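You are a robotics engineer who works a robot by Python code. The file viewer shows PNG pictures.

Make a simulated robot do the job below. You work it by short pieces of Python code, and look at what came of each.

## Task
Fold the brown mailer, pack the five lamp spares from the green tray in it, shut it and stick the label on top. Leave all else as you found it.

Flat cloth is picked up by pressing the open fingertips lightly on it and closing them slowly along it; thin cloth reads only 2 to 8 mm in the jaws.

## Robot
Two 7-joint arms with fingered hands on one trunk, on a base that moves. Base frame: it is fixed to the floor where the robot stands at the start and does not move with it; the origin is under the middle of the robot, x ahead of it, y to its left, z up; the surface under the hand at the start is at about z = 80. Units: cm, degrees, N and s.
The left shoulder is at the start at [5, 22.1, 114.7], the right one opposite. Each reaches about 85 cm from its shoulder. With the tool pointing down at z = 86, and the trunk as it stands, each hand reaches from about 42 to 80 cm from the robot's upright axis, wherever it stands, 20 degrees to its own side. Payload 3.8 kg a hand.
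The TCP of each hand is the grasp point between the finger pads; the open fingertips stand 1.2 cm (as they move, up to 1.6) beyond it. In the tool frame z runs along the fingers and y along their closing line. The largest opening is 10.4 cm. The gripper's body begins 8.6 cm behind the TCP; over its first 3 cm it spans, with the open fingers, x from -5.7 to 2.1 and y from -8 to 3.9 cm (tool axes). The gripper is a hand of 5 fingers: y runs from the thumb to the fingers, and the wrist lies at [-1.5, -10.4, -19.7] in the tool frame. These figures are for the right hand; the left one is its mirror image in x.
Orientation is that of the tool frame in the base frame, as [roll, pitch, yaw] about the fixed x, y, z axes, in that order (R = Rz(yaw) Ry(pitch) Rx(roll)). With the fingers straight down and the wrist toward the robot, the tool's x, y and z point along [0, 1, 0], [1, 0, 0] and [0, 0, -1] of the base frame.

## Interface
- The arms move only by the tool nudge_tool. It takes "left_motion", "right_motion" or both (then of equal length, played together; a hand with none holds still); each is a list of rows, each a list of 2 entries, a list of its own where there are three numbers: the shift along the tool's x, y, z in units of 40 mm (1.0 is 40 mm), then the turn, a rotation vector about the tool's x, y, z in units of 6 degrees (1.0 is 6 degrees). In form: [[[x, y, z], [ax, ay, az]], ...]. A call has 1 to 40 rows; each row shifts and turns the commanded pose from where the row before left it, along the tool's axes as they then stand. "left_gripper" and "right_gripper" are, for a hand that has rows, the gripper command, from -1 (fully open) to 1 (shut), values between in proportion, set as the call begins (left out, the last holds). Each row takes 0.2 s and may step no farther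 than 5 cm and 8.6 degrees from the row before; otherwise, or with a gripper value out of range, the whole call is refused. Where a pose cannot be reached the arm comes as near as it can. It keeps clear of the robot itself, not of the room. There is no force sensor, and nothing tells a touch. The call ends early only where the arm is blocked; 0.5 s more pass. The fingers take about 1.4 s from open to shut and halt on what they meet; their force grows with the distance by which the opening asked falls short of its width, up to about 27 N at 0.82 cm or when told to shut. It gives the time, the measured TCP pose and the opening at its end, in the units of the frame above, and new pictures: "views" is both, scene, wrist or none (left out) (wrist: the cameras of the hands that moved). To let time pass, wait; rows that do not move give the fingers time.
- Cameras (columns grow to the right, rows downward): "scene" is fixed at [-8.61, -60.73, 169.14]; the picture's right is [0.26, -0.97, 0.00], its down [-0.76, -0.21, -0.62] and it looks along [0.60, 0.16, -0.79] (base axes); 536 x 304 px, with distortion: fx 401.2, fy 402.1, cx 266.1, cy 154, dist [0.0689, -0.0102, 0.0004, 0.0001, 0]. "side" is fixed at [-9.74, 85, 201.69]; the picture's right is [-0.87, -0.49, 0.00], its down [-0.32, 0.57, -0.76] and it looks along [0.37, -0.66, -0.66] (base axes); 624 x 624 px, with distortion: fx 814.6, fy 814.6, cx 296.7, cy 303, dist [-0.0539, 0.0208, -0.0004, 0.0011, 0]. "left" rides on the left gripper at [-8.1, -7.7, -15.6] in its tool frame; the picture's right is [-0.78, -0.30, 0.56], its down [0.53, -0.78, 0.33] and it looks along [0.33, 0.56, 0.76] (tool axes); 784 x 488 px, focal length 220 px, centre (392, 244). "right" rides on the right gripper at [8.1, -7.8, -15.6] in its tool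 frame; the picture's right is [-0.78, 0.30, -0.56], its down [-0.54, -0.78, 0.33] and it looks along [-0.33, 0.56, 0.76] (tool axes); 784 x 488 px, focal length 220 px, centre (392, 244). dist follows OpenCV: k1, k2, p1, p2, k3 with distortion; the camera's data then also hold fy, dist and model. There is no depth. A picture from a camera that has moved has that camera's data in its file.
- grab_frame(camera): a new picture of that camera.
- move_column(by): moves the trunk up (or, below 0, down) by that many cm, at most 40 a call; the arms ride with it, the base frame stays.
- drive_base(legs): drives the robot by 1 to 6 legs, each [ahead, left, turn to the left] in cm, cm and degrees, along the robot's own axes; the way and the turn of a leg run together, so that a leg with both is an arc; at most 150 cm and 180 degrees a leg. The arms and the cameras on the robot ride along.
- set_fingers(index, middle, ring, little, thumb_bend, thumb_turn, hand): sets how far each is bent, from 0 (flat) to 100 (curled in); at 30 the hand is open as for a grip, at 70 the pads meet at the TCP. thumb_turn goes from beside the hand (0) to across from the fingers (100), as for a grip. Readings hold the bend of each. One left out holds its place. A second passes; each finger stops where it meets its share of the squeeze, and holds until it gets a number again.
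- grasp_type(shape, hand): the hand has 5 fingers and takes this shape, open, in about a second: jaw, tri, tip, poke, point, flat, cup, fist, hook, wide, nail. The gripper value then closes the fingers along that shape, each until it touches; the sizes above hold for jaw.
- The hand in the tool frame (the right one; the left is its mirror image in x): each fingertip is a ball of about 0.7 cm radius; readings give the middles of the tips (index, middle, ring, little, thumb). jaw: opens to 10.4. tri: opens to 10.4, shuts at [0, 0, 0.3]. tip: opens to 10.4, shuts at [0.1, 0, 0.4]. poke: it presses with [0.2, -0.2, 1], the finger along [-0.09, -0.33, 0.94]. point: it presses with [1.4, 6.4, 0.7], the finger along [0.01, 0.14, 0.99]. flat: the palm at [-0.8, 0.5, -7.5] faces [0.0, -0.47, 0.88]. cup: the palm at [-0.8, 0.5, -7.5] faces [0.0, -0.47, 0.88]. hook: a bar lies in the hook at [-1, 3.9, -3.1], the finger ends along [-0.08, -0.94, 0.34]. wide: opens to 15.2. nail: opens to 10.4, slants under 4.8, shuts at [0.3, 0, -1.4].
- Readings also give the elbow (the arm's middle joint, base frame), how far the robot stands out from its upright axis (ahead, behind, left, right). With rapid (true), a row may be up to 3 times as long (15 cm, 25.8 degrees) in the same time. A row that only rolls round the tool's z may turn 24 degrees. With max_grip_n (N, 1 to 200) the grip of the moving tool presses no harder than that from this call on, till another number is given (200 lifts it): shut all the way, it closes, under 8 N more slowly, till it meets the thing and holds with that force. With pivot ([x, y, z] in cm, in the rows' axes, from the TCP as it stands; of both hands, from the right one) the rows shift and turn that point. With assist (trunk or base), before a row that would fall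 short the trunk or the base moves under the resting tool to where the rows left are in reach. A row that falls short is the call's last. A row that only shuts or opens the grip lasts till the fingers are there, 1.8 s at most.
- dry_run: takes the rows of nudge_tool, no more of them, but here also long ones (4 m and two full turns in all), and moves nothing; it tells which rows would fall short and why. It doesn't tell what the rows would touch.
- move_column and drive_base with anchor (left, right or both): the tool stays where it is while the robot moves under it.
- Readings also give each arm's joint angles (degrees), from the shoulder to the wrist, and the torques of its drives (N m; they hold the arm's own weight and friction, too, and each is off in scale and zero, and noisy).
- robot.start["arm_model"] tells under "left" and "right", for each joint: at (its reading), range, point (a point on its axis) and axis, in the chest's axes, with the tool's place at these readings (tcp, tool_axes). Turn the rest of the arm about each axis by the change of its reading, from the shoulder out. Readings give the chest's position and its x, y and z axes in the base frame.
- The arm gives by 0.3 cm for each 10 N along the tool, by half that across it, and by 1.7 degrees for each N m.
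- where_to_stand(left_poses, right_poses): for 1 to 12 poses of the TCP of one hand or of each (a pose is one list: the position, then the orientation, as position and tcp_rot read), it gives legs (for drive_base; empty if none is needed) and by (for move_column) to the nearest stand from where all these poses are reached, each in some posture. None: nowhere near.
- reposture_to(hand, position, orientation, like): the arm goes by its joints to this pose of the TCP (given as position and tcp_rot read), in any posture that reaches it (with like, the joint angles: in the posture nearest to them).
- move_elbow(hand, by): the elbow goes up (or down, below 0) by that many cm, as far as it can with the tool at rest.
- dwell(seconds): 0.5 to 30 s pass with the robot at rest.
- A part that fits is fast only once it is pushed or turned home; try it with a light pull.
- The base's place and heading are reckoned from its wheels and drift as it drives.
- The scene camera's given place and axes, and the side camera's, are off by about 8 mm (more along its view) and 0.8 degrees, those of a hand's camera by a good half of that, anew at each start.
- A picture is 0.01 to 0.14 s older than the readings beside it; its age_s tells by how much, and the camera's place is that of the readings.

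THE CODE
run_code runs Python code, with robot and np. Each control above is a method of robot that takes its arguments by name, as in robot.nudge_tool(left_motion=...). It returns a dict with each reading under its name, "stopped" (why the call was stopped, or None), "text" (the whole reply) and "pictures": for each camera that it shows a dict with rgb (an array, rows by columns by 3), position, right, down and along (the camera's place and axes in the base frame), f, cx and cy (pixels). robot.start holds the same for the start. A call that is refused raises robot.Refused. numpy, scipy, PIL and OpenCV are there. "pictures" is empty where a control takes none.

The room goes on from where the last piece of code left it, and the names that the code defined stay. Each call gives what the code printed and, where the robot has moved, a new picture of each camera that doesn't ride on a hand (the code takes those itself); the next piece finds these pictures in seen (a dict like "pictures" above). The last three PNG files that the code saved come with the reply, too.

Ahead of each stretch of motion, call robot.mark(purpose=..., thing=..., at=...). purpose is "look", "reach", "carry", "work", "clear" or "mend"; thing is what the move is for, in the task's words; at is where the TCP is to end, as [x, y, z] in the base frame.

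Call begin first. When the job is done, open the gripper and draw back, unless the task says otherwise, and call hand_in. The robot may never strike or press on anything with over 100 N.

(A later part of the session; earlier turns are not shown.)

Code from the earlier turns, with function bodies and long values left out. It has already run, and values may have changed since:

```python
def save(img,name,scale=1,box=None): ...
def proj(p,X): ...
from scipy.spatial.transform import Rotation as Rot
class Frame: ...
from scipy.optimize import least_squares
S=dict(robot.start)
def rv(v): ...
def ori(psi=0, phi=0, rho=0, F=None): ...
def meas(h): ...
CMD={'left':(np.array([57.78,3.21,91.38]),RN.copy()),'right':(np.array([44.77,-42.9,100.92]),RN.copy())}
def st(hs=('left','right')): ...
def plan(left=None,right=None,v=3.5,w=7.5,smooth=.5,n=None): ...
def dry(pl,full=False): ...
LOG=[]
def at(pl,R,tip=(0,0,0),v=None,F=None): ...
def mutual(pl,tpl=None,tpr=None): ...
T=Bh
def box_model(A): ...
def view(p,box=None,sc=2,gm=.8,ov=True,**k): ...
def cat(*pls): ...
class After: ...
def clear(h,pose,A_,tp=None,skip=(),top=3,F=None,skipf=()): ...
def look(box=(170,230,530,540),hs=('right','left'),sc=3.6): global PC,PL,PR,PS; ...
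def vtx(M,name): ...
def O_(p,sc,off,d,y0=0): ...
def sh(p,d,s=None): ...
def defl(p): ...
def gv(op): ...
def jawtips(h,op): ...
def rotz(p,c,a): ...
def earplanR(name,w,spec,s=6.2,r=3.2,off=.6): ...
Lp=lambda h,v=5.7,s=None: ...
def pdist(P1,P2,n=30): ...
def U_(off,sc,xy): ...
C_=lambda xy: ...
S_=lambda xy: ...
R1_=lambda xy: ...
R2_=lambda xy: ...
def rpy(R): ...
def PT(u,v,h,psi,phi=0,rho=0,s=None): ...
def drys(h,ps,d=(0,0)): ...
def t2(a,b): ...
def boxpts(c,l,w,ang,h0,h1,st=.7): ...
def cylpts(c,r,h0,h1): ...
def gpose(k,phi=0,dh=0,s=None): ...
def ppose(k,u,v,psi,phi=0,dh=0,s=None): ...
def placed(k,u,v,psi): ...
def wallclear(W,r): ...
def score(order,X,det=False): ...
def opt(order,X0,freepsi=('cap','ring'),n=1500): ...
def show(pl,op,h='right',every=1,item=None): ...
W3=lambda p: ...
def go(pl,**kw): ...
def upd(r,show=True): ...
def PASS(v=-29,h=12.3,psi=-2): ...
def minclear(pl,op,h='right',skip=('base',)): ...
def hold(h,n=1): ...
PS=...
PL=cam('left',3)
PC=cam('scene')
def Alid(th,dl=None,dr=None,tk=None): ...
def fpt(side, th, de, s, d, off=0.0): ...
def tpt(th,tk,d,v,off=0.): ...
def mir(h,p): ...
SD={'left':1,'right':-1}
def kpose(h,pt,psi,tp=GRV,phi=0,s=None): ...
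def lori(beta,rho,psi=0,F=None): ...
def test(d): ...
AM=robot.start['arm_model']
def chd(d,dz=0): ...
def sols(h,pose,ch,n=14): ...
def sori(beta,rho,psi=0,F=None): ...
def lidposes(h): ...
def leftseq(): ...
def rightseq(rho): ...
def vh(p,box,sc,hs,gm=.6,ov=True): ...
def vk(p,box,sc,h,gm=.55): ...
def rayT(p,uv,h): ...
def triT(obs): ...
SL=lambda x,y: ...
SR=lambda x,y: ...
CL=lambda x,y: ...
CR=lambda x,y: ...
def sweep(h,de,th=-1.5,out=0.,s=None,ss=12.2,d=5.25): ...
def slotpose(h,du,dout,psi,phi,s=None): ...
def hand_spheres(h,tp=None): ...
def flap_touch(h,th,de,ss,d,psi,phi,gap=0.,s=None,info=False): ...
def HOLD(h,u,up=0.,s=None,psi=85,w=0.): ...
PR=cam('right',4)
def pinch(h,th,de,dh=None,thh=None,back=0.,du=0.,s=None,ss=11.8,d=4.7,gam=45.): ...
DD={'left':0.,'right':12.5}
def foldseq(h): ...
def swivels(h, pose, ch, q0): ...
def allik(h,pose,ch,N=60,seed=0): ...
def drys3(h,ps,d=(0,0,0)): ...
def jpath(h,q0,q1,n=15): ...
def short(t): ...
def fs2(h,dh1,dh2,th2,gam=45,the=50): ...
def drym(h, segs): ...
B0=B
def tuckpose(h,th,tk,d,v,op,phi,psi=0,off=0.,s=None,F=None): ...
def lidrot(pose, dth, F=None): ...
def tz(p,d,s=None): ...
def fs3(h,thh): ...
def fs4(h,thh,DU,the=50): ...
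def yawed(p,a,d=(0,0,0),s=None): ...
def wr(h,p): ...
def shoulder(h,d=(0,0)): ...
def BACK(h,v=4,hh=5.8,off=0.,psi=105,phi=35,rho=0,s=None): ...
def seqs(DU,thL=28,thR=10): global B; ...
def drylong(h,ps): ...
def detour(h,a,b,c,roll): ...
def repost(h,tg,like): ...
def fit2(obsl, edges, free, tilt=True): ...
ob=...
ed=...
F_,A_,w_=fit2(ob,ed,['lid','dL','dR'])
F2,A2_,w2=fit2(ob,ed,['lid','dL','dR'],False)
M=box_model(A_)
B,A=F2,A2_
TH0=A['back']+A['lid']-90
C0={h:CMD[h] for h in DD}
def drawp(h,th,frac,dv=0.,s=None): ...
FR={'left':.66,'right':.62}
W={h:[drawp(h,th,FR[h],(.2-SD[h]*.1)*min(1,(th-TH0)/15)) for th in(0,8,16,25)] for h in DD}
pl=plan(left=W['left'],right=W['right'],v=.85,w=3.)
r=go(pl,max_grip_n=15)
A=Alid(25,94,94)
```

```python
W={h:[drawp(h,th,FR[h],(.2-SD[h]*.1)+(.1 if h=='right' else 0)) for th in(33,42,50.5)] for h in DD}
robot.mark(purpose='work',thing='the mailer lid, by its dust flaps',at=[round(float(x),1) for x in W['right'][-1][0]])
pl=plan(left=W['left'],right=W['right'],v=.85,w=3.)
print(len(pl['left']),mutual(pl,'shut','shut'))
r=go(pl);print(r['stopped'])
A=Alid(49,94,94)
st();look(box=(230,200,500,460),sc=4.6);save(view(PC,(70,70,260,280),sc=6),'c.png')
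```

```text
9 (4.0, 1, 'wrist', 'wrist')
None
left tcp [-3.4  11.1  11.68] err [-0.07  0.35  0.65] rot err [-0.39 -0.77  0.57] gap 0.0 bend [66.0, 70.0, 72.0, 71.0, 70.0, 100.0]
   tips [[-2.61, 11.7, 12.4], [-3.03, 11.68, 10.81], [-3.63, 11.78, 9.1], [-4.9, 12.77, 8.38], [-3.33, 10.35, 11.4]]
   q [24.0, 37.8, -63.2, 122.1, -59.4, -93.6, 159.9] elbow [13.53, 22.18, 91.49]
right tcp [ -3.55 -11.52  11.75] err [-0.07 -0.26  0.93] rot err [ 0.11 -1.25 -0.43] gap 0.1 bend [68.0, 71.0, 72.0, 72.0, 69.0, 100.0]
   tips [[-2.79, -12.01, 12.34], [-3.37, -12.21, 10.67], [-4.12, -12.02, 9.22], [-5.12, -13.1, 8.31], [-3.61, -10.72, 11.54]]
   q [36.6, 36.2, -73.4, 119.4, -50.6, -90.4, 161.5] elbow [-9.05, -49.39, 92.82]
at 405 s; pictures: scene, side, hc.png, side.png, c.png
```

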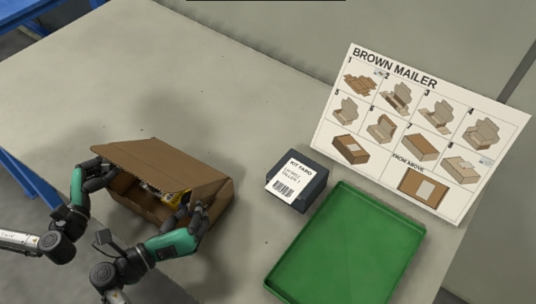

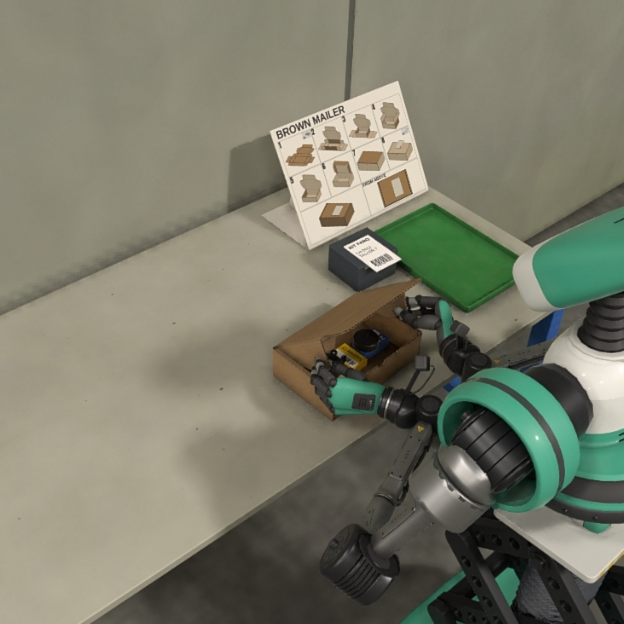

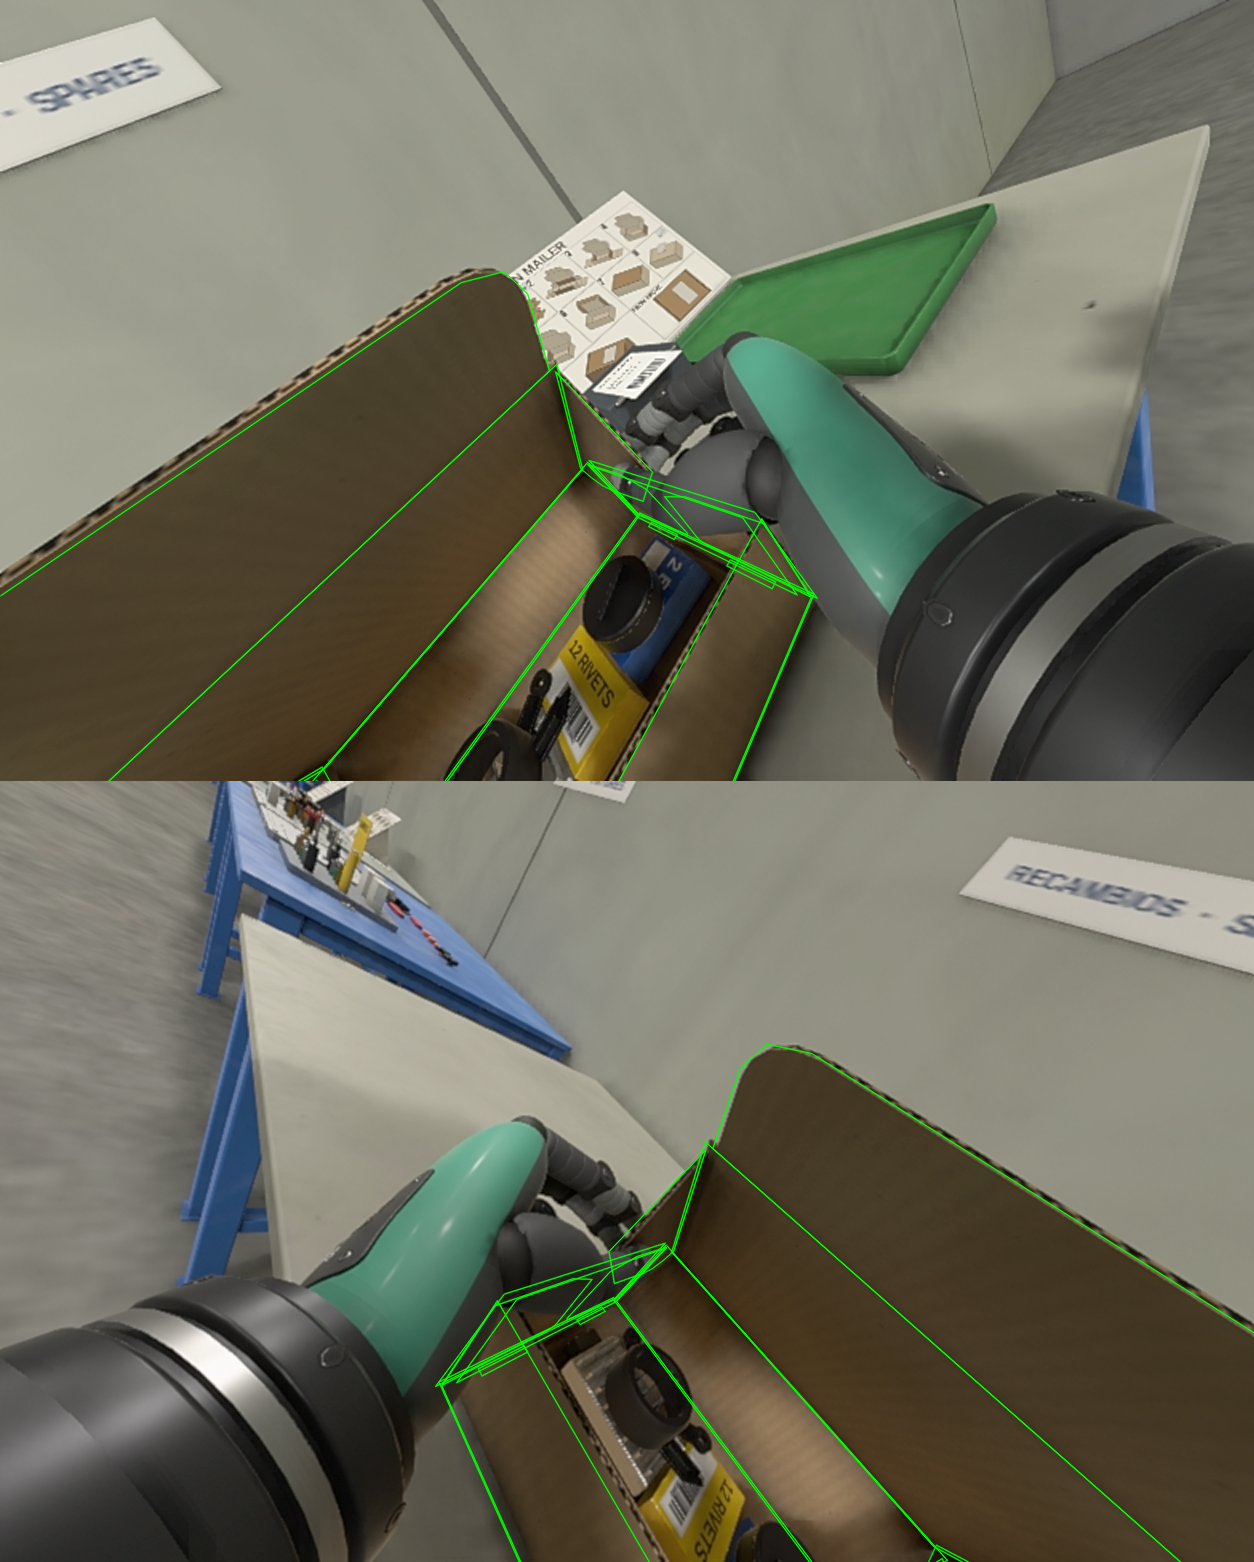

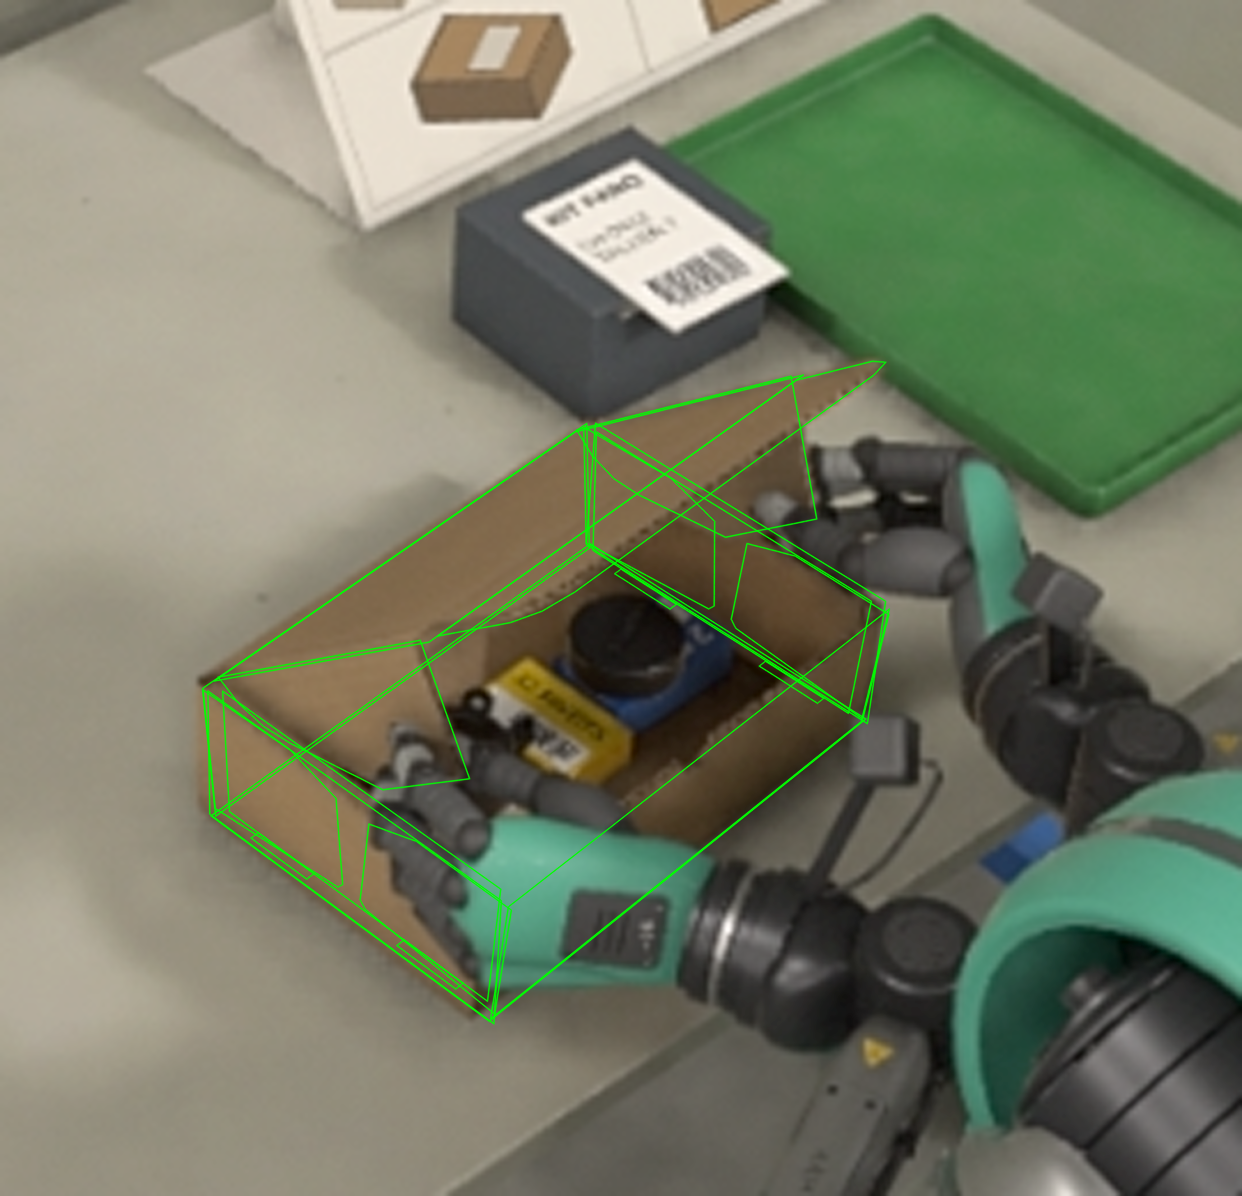

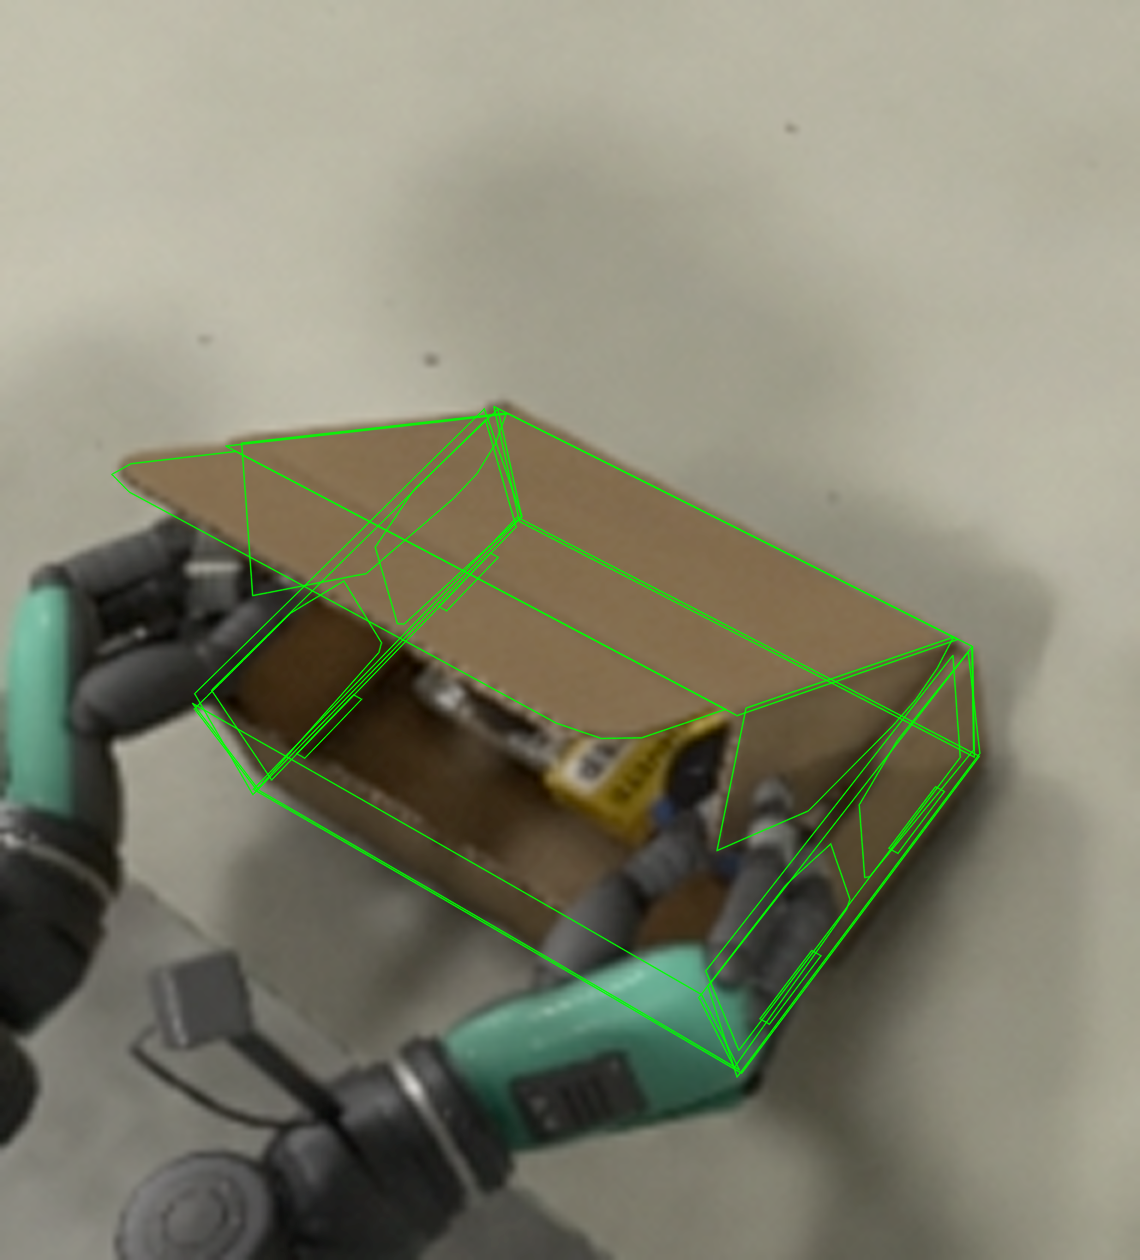

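```python
save(view(PR,(170,200,560,488),sc=3.4,ov=False,gm=.6),'a.png')
save(view(PL,(250,200,640,488),sc=3.4,ov=False,gm=.6),'b.png')
save(view(PS,(260,260,450,430),sc=6.5,ov=False),'c.png')
```

```text
at 405 s; pictures: a.png, b.png, c.png
```

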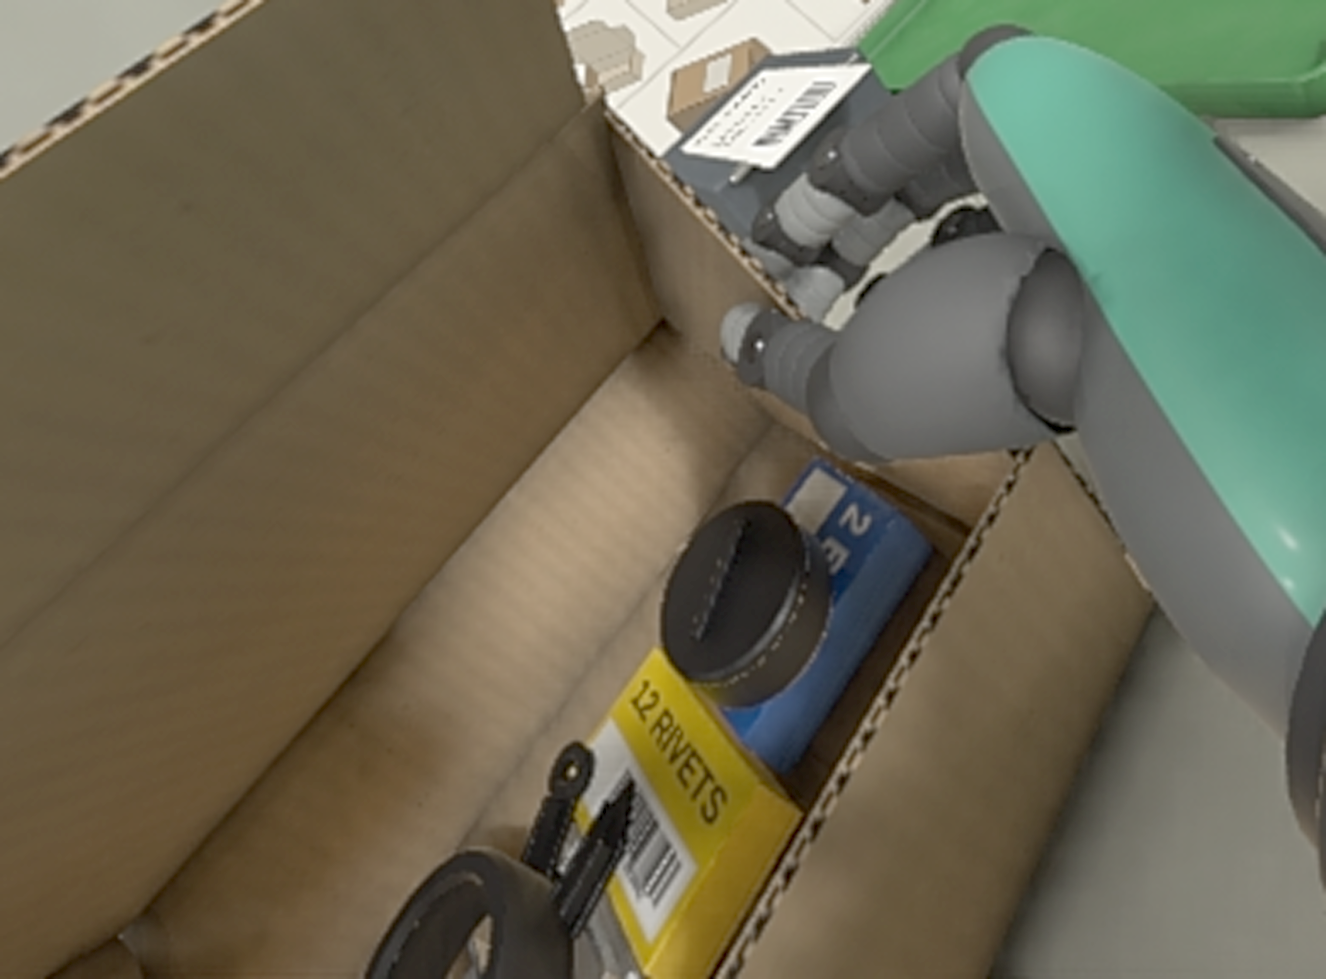

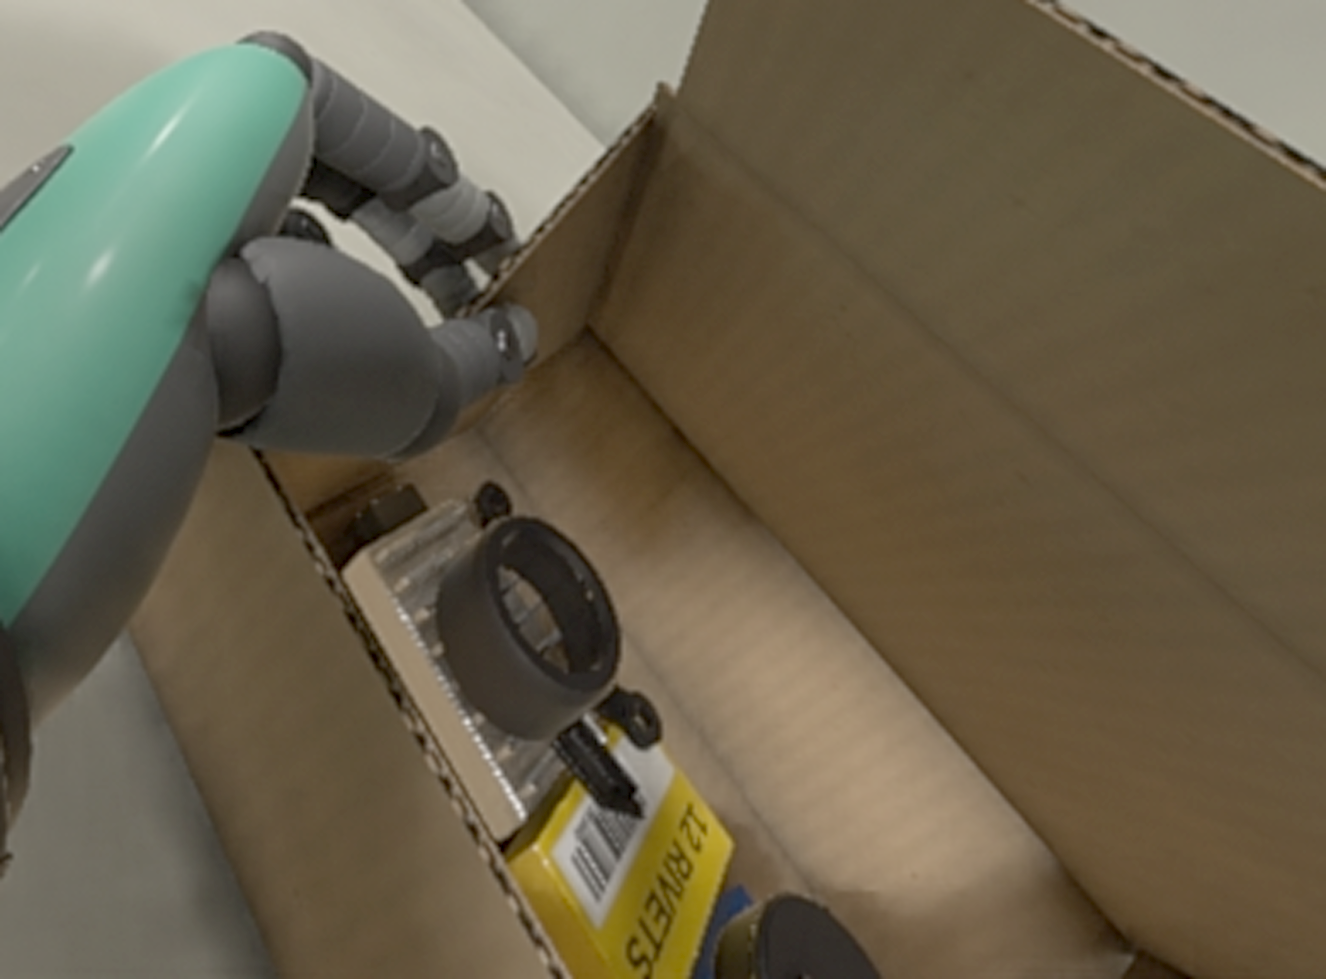

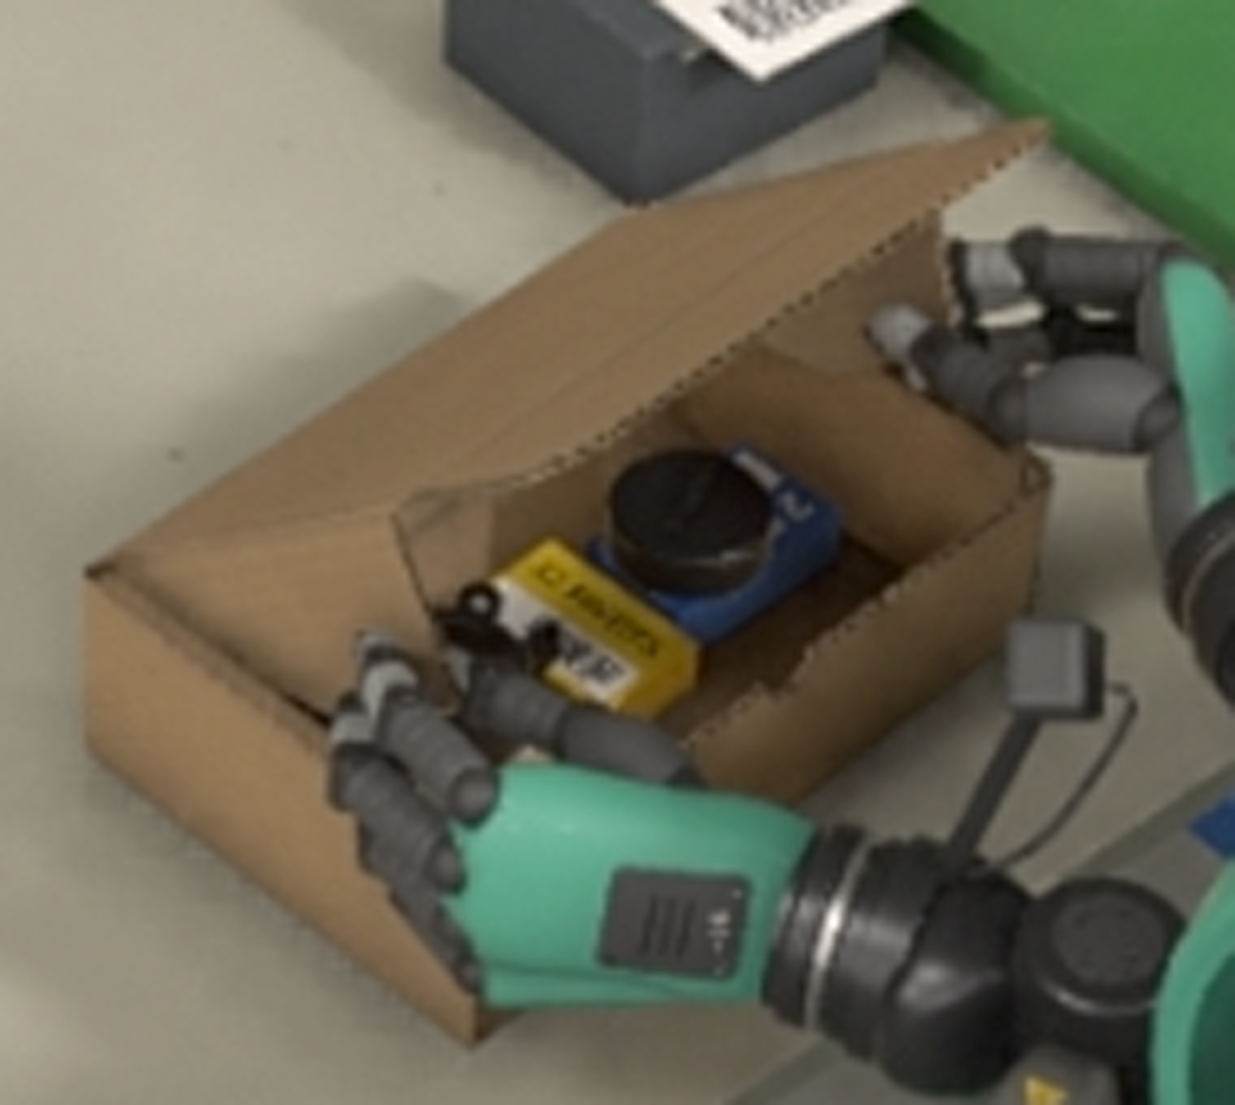

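```python
ob=O_(PR,3.4,(170,200),[(('lid',3),(603,97)),(('lid',0),(665,322))])+O_(PL,3.4,(250,200),[(('lid',2),(663,87)),(('lid',1),(588,327))])
ob+=O_(PS,6.5,(260,260),[(('sL',1),(90,745)),(('sL',0),(472,1045)),(('sL',2),(92,578)),(('front',3),(1048,483)),(('lid',2),(400,503))])
ed=O_(PR,3.4,(170,200),[(('front',2,3),(1020,462)),(('front',2,3),(735,965)),(('front',0,1),(1140,625)),(('front',0,1),(1000,950)),(('tuck',4,5),(120,88)),(('dR',5,6),(780,295))])
ed+=O_(PL,3.4,(250,200),[(('front',2,3),(262,462)),(('front',2,3),(550,965)),(('front',0,1),(135,645)),(('front',0,1),(265,950)),(('tuck',4,5),(1200,108)),(('dL',5,6),(490,290))])
ed+=O_(PS,6.5,(260,260),[(('front',2,3),(720,735)),(('tuck',4,5),(600,437)),(('tuck',4,5),(900,238))])
F_,A_,w_=fit2(ob,ed,['lid','dL','dR','front','tuck'],False)
F2,A2_,w2=fit2(ob,ed,['lid','dL','dR','front','tuck','back'],False)
M=box_model(A_)
for h,k in(('left','dL'),('right','dR')):
    Rm,tm=M['_'+k];o=w_(tm);Rw=np.array([w_(tm+Rm[:,i])-o for i in range(3)]).T
    tp=np.array(S[h+'_fingertips'])@meas(h)[1].T+meas(h)[0];l=(tp-o)@Rw
    print(h,'tips s,d,n',np.c_[l[:,0]-15.92,abs(l[:,1])-11.8,l[:,2]].round(1).tolist(),clear(h,meas(h),A_,'shut',top=5,skip=(k,),F=F_))
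print(S['left_joint torques'],S['right_joint torques'])
```

```text
in B0 [5.54 0.44 0.  ] yaw -1.44 tilt [-0. -0.] {'lid': 54.3, 'dL': 97.2, 'dR': 93.1, 'front': 86.4, 'tuck': -0.4} theta 48.8 resid [0.7 3.2 2.5 0.8 0.6 1.2 1.3 1.8 1.5 0.7 1.7 0.3 2.8 3.  0.  0.2 1.2 0.1 0.7 1.  0.  1.8 0.6 0.7]
in B0 [5.54 0.45 0.  ] yaw -1.45 tilt [-0. -0.] {'lid': 54.1, 'dL': 97.3, 'dR': 93.1, 'front': 86.4, 'tuck': -0.3, 'back': 84.7} theta 48.8 resid [0.7 3.2 2.5 0.8 0.6 1.2 1.3 1.7 1.5 0.7 1.7 0.2 2.9 2.9 0.  0.2 1.2 0.1 0.6 1.2 0.  1.8 0.5 0.6]
left tips s,d,n [[12.5, 4.5, -0.3], [11.8, 6.0, -0.4], [11.1, 7.6, -0.7], [11.6, 8.9, -1.8], [12.3, 5.9, 1.0]] [(-0.2, 'sL', 'little'), (0.2, 'iL', 'little'), (0.2, 'eFL', 'little'), (0.7, 'iL', 'ring'), (0.8, 'sL', 'ring')]
right tips s,d,n [[11.9, 4.1, -0.4], [11.3, 5.7, -0.7], [10.9, 7.3, -0.7], [11.0, 8.5, -1.8], [12.1, 5.3, 0.8]] [(0.5, 'sR', 'little'), (0.8, 'sR', 'ring'), (0.9, 'eFR', 'little'), (0.9, 'iR', 'ring'), (1.0, 'iR', 'little')]
[4.17, -1.65, 0.29, 7.65, 0.12, 2.68, -0.36] [2.08, -1.36, -2.29, 3.7, 2.47, 1.19, -0.82]
at 405 s; pictures: none, as the robot has not moved
```

```python
def fkfull(h,q):
    m=AM[h];R=np.eye(3);t=np.zeros(3);pts=[];axs=[];Rs=[]
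    for i in range(7):
        a=np.array(m['axis'][i]);a=a/np.linalg.norm(a);p=np.array(m['point'][i]);pts.append(R@p+t);axs.append(R@a)
        Ri=Rot.from_rotvec(a*np.radians(q[i]-m['at'][i])).as_matrix();t=R@(p-Ri@p)+t;R=R@Ri;Rs.append(R)
    return R@np.array(m['tcp'])+t,np.array(pts),np.array(axs),Rs
def greg(h,d,j):
    q=d[h+'_joint angles'];Rc=np.array(d['chest axes']).T;g=Rc.T@[0,0,1.];tcp,pts,axs,Rs=fkfull(h,q)
    return np.r_[np.concatenate([np.cross(g,axs[j])@Rs[k] for k in range(j,7)]),1]
GM={}
for h in DD:
    L=[d for d in LOG if h+'_joint torques' in d and 'chest axes' in d]
    for j in range(7):
        X=np.array([greg(h,d,j) for d in L]);y=np.array([d[h+'_joint torques'][j] for d in L])
        s=least_squares(lambda x:np.r_[X@x-y,x*.003],np.zeros(X.shape[1]),loss='cauchy',f_scale=.3 if j>3 else .8);GM[h,j]=s.x
        print(h,j,len(L),np.median(abs(X@s.x-y)).round(2),end=' | ')
def wrench(h,d=None):
    d=d or S;te=np.array([d[h+'_joint torques'][j]-greg(h,d,j)@GM[h,j] for j in range(7)])
    tcp,pts,axs,Rs=fkfull(h,d[h+'_joint angles']);Rc=np.array(d['chest axes']).T
    J=np.c_[np.cross(axs,(tcp-pts)/100),axs];wt=np.array([1,1,1,1,3,3,3.])
    x=np.linalg.solve((J*wt[:,None]).T@(J*wt[:,None])+np.diag([1e-3]*3+[1.]*3),(J*wt[:,None]).T@(te*wt))
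    return 'F',(B.R.T@Rc@x[:3]).round(1),'M',(B.R.T@Rc@x[3:]).round(2),'te',te.round(1)
print()
for d in LOG[-7:]:
    print(d['time_s'],*wrench('left',d)[:4],'||',*wrench('right',d)[:4])
```

```text
left 0 104 0.4 | left 1 104 0.38 | left 2 104 0.43 | left 3 104 0.46 | left 4 104 0.19 | left 5 104 0.19 | left 6 104 0.04 | right 0 104 0.62 | right 1 104 0.38 | right 2 104 0.9 | right 3 104 0.72 | right 4 104 0.3 | right 5 104 0.15 | right 6 104 0.05 | 
380.7 F [-0.6 -0.1 -0.4] M [-0.07 -0.03  0.06] || F [-1.9 -1.6  1.1] M [1.85 0.3  1.61]
392.2 F [-2.4  2.   0. ] M [-0.19 -0.25  0.12] || F [-4.7 -5.4  2.5] M [1.66 0.61 1.69]
395.0 F [-3.6  1.3  2.1] M [-0.46 -0.33  0.2 ] || F [-7.3 -4.1  3.6] M [1.68 0.57 1.63]
397.6 F [ 2.6 -1.  -2.3] M [-0.39 -0.19 -0.12] || F [ 1.   1.6 -0.5] M [0.25 0.24 0.08]
400.2 F [ 5.3 -8.2  0.7] M [ 0.24 -0.21  0.04] || F [-2.   9.3  7.1] M [-0.69  0.21 -0.39]
402.9 F [ 6.3 -7.2 -1.7] M [ 0.3  -0.39 -0.3 ] || F [2.6 8.  1. ] M [-0.8  -0.33 -0.93]
405.3 F [ 4.5 -5.1 -4.4] M [ 0.3  -0.11 -1.11] || F [-0.8  9.6 -3. ] M [-0.5  -0.16 -0.89]
at 405 s; pictures: none, as the robot has not moved
```

```python
B,A=F_,A_;TH=48.8;A=Alid(TH,89,93,0)
def dT(tk): return 5.7-.0135*tk
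VT=-5.;OP=7.5
def TK(tk,th=None,off=0.,phi=5,s=None,v=None,psi=-8): return tuckpose('left',TH if th is None else th,tk,dT(tk),VT if v is None else v,OP,phi,psi,off,s)
e=meas('left');e=(e[0]+[0,0,.25],e[1])
w1=[yawed(tz(e,(0,0,-2.8)),-6,(0,.2,.5),1.2)]
w2=[yawed(tz(e,(0,0,-3.2)),-22,(.3,5,2.5)),at((-5,20,19),ori(-5,0)@rv([0,0,0])@np.eye(3)),]
Rm_=Rot.from_matrix(w2[0][1]);Rt_=Rot.from_matrix(TK(0)[1]);dR=(Rt_*Rm_.inv()).as_rotvec()
def Rmix(t): return (Rot.from_rotvec(dR*t)*Rm_).as_matrix()
w2=[w2[0],(B.w((-5,19.5,20)),Rmix(.3)),(B.w((-4,13,27)),Rmix(.6)),(B.w((-3,2,27.5)),Rmix(.9)),TK(0,off=2.2),TK(0,off=.6,s=1.)]
print('turn',np.degrees(np.linalg.norm(dR)))
p0={'left':[(CMD['left'][0]+[0,0,.6],CMD['left'][1])]}
with After(p0): p1=plan(left=w1)
with After(cat(p0,p1)): p2=plan(left=w2,v=3.,w=7)
for nm,pl,op in(('p1',p1,3.5),('p2',p2,3.5),('p2',p2,OP)):
    print(nm,op,len(pl['left']),[clear('left',p,A,jawtips('left',op),top=1)[0] for p in pl['left']][:20],mutual(pl,jawtips('left',op),'shut'))
with After(cat(p0,p1,p2)): p3=plan(left=[TK(t) for t in range(0,66,13)],v=.7)
dry(cat(p0,p1,p2,p3));print(mutual(p3,jawtips('left',OP),'shut'))
print([round(float(np.linalg.norm(wr('left',p)-shoulder('left'))),0) for p in p2['left']])
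```

```text
turn 89.32602608756241
p1 3.5 5 [(0.2, 'dL', 'index'), (0.5, 'dL', 'index'), (0.9, 'dL', 'index'), (1.4, 'dL', 'index'), (1.5, 'dL', 'index')] (4.2, 0, 'wrist', 'wrist')
p2 3.5 21 [(1.8, 'dL', 'index'), (2.0, 'dL', 'thumb'), (3.0, 'dL', 'thumb'), (4.1, 'dL', 'thumb'), (4.9, 'dL', 'thumb'), (5.6, 'dL', 'thumb'), (5.9, 'tuck', 'thumb'), (5.2, 'tuck', 'thumb'), (3.7, 'tuck', 'thumb'), (2.8, 'tuck', 'thumb'), (3.1, 'tuck', 'thumb'), (3.3, 'tuck', 'thumb'), (3.5, 'tuck', 'thumb'), (3.8, 'tuck', 'thumb'), (4.1, 'tuck', 'thumb'), (4.1, 'tuck', 'thumb'), (4.0, 'tuck', 'thumb'), (3.7, 'tuck', 'thumb'), (3.1, 'tuck', 'thumb'), (2.3, 'tuck', 'thumb')] (8.4, 0, 'wrist', 'wrist')
p2 7.5 21 [(3.4, 'dL', 'index'), (3.3, 'dL', 'thumb'), (3.5, 'dL', 'thumb'), (4.2, 'dL', 'thumb'), (4.9, 'dL', 'thumb'), (5.6, 'dL', 'thumb'), (5.6, 'tuck', 'thumb'), (4.8, 'tuck', 'thumb'), (3.2, 'tuck', 'thumb'), (2.1, 'tuck', 'thumb'), (1.9, 'tuck', 'thumb'), (2.1, 'tuck', 'thumb'), (2.2, 'tuck', 'thumb'), (2.5, 'tuck', 'thumb'), (2.9, 'tuck', 'thumb'), (2.8, 'tuck', 'thumb'), (2.5, 'tuck', 'thumb'), (2.3, 'tuck', 'thumb'), (1.7, 'tuck', 'thumb'), (0.9, 'tuck', 'thumb')] (8.4, 0, 'wrist', 'wrist')
39 rows: left hand would fall short: row 12, 13, 14, 15, 16, 17, 18, 19, 20, 21, 22 (row 12: joint 4, 7 at its end (1 is at the shoulder); short by 1.6 cm and 7.0 degrees; another posture of the arm reaches the last pose; with assist the robot looks for a place from which the rows are in reach)
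(5.5, 11, 'thumb', 'thumb')
[31.0, 29.0, 28.0, 26.0, 25.0, 24.0, 24.0, 23.0, 23.0, 24.0, 25.0, 27.0, 29.0, 32.0, 34.0, 37.0, 39.0, 42.0, 42.0, 42.0, 42.0]
at 405 s; pictures: scene, side
```

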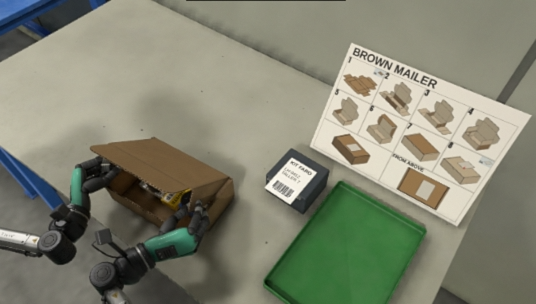

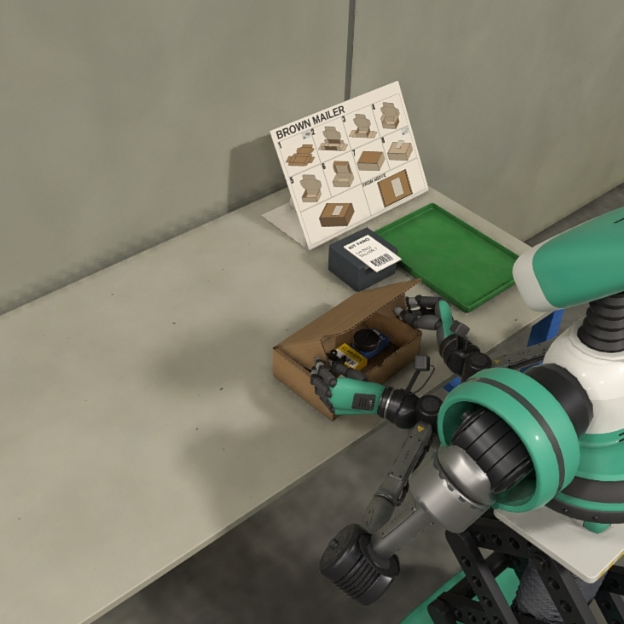

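```python
w1=[yawed(tz(e,(0,0,-2.6)),-2,(0,.2,.5),1.2)]
Rm_=Rot.from_matrix(w1[0][1]);dR=(Rt_*Rm_.inv()).as_rotvec()
with After(p0): p1=plan(left=w1)
for ya in(0,-8):
  w2=[yawed((B.w((-5.8,15.5,13.5)),Rmix(.08)),ya),yawed((B.w((-1.5,18,17)),Rmix(.3)),ya),yawed((B.w((0,14,23.5)),Rmix(.6)),ya),(B.w((-1.5,3,26.5)),Rmix(.9)),TK(0,off=2.2),TK(0,off=.6,s=1.)]
  with After(cat(p0,p1)): p2=plan(left=w2,v=3.,w=7)
  for nm,pl,op in(('p2',p2,3.5),('p2',p2,OP)):
    print(nm,op,len(pl['left']),[clear('left',p,A,jawtips('left',op),top=1)[0][0] for p in pl['left']],mutual(pl,jawtips('left',op),'shut'))
  with After(cat(p0,p1,p2)): p3=plan(left=[TK(t) for t in range(0,66,13)],v=.7)
  ok=dry(cat(p0,p1,p2,p3))
  print([round(float(np.linalg.norm(wr('left',p)-shoulder('left'))),0) for p in p2['left']])
  if ok: break
```

```text
p2 3.5 20 [1.9, 0.8, 1.5, 2.2, 3.1, 3.3, 2.5, 2.2, 2.6, 3.2, 3.3, 3.6, 4.0, 4.3, 4.3, 4.0, 3.8, 3.1, 2.3, 2.2] (6.7, 0, 'wrist', 'wrist')
p2 7.5 20 [3.6, 1.9, 0.9, 1.0, 1.7, 2.0, 1.7, 1.0, 1.1, 1.4, 1.7, 2.0, 2.3, 2.7, 2.7, 2.6, 2.4, 1.7, 0.9, 0.8] (6.7, 0, 'wrist', 'wrist')
38 rows: every row is in reach
[32.0, 30.0, 28.0, 27.0, 27.0, 27.0, 26.0, 27.0, 27.0, 28.0, 30.0, 31.0, 33.0, 35.0, 37.0, 40.0, 42.0, 42.0, 42.0, 42.0]
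at 405 s; pictures: scene, side
```

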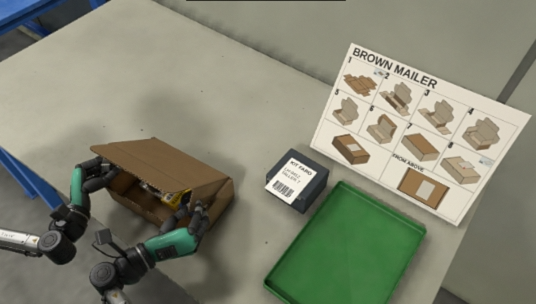

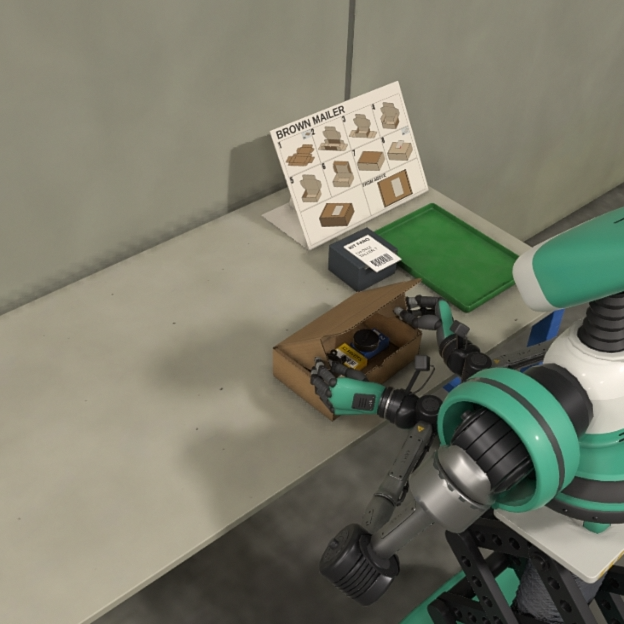

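```python
robot.mark(purpose='clear',thing='the left dust flap of the mailer lid',at=[round(float(x),1) for x in p1['left'][-1][0]])
q0=plan(left=[(CMD['left'][0]+B.R@[0,.55,.75],CMD['left'][1])],right=[sh(CMD['right'],(0,-.5,.25))],n=3)
r=go(q0,left_gripper=gv(3.5))
p1=plan(left=w1);r=go(p1);print(r['stopped'])
st();look(box=(230,200,500,460),sc=4.6);save(view(PC,(70,70,260,280),sc=6),'c.png')
```

```text
None
left tcp [-6.56 11.74 12.84] err [-0.06 -0.02 -0.03] rot err [-0.3   0.22  0.04] gap 3.66 bend [56.0, 56.0, 57.0, 57.0, 56.0, 100.0]
   tips [[-5.3, 13.81, 13.96], [-5.54, 14.31, 12.24], [-6.0, 14.72, 10.79], [-7.46, 15.73, 9.56], [-7.04, 9.34, 12.27]]
   q [20.8, 42.3, -63.3, 129.2, -60.5, -94.1, 159.3] elbow [12.56, 24.88, 92.65]
right tcp [ -3.31 -11.84  11.28] err [-0.06  0.05  0.21] rot err [ 0.29 -0.54 -0.34] gap 0.0 bend [70.0, 71.0, 72.0, 72.0, 69.0, 100.0]
   tips [[-2.73, -12.2, 11.49], [-3.1, -12.29, 10.34], [-3.89, -12.35, 8.76], [-5.09, -13.53, 7.56], [-3.39, -10.99, 10.88]]
   q [37.1, 37.1, -74.1, 119.7, -49.6, -90.3, 162.3] elbow [-8.86, -49.63, 93.64]
at 408 s; pictures: scene, side, hc.png, side.png, c.png
```

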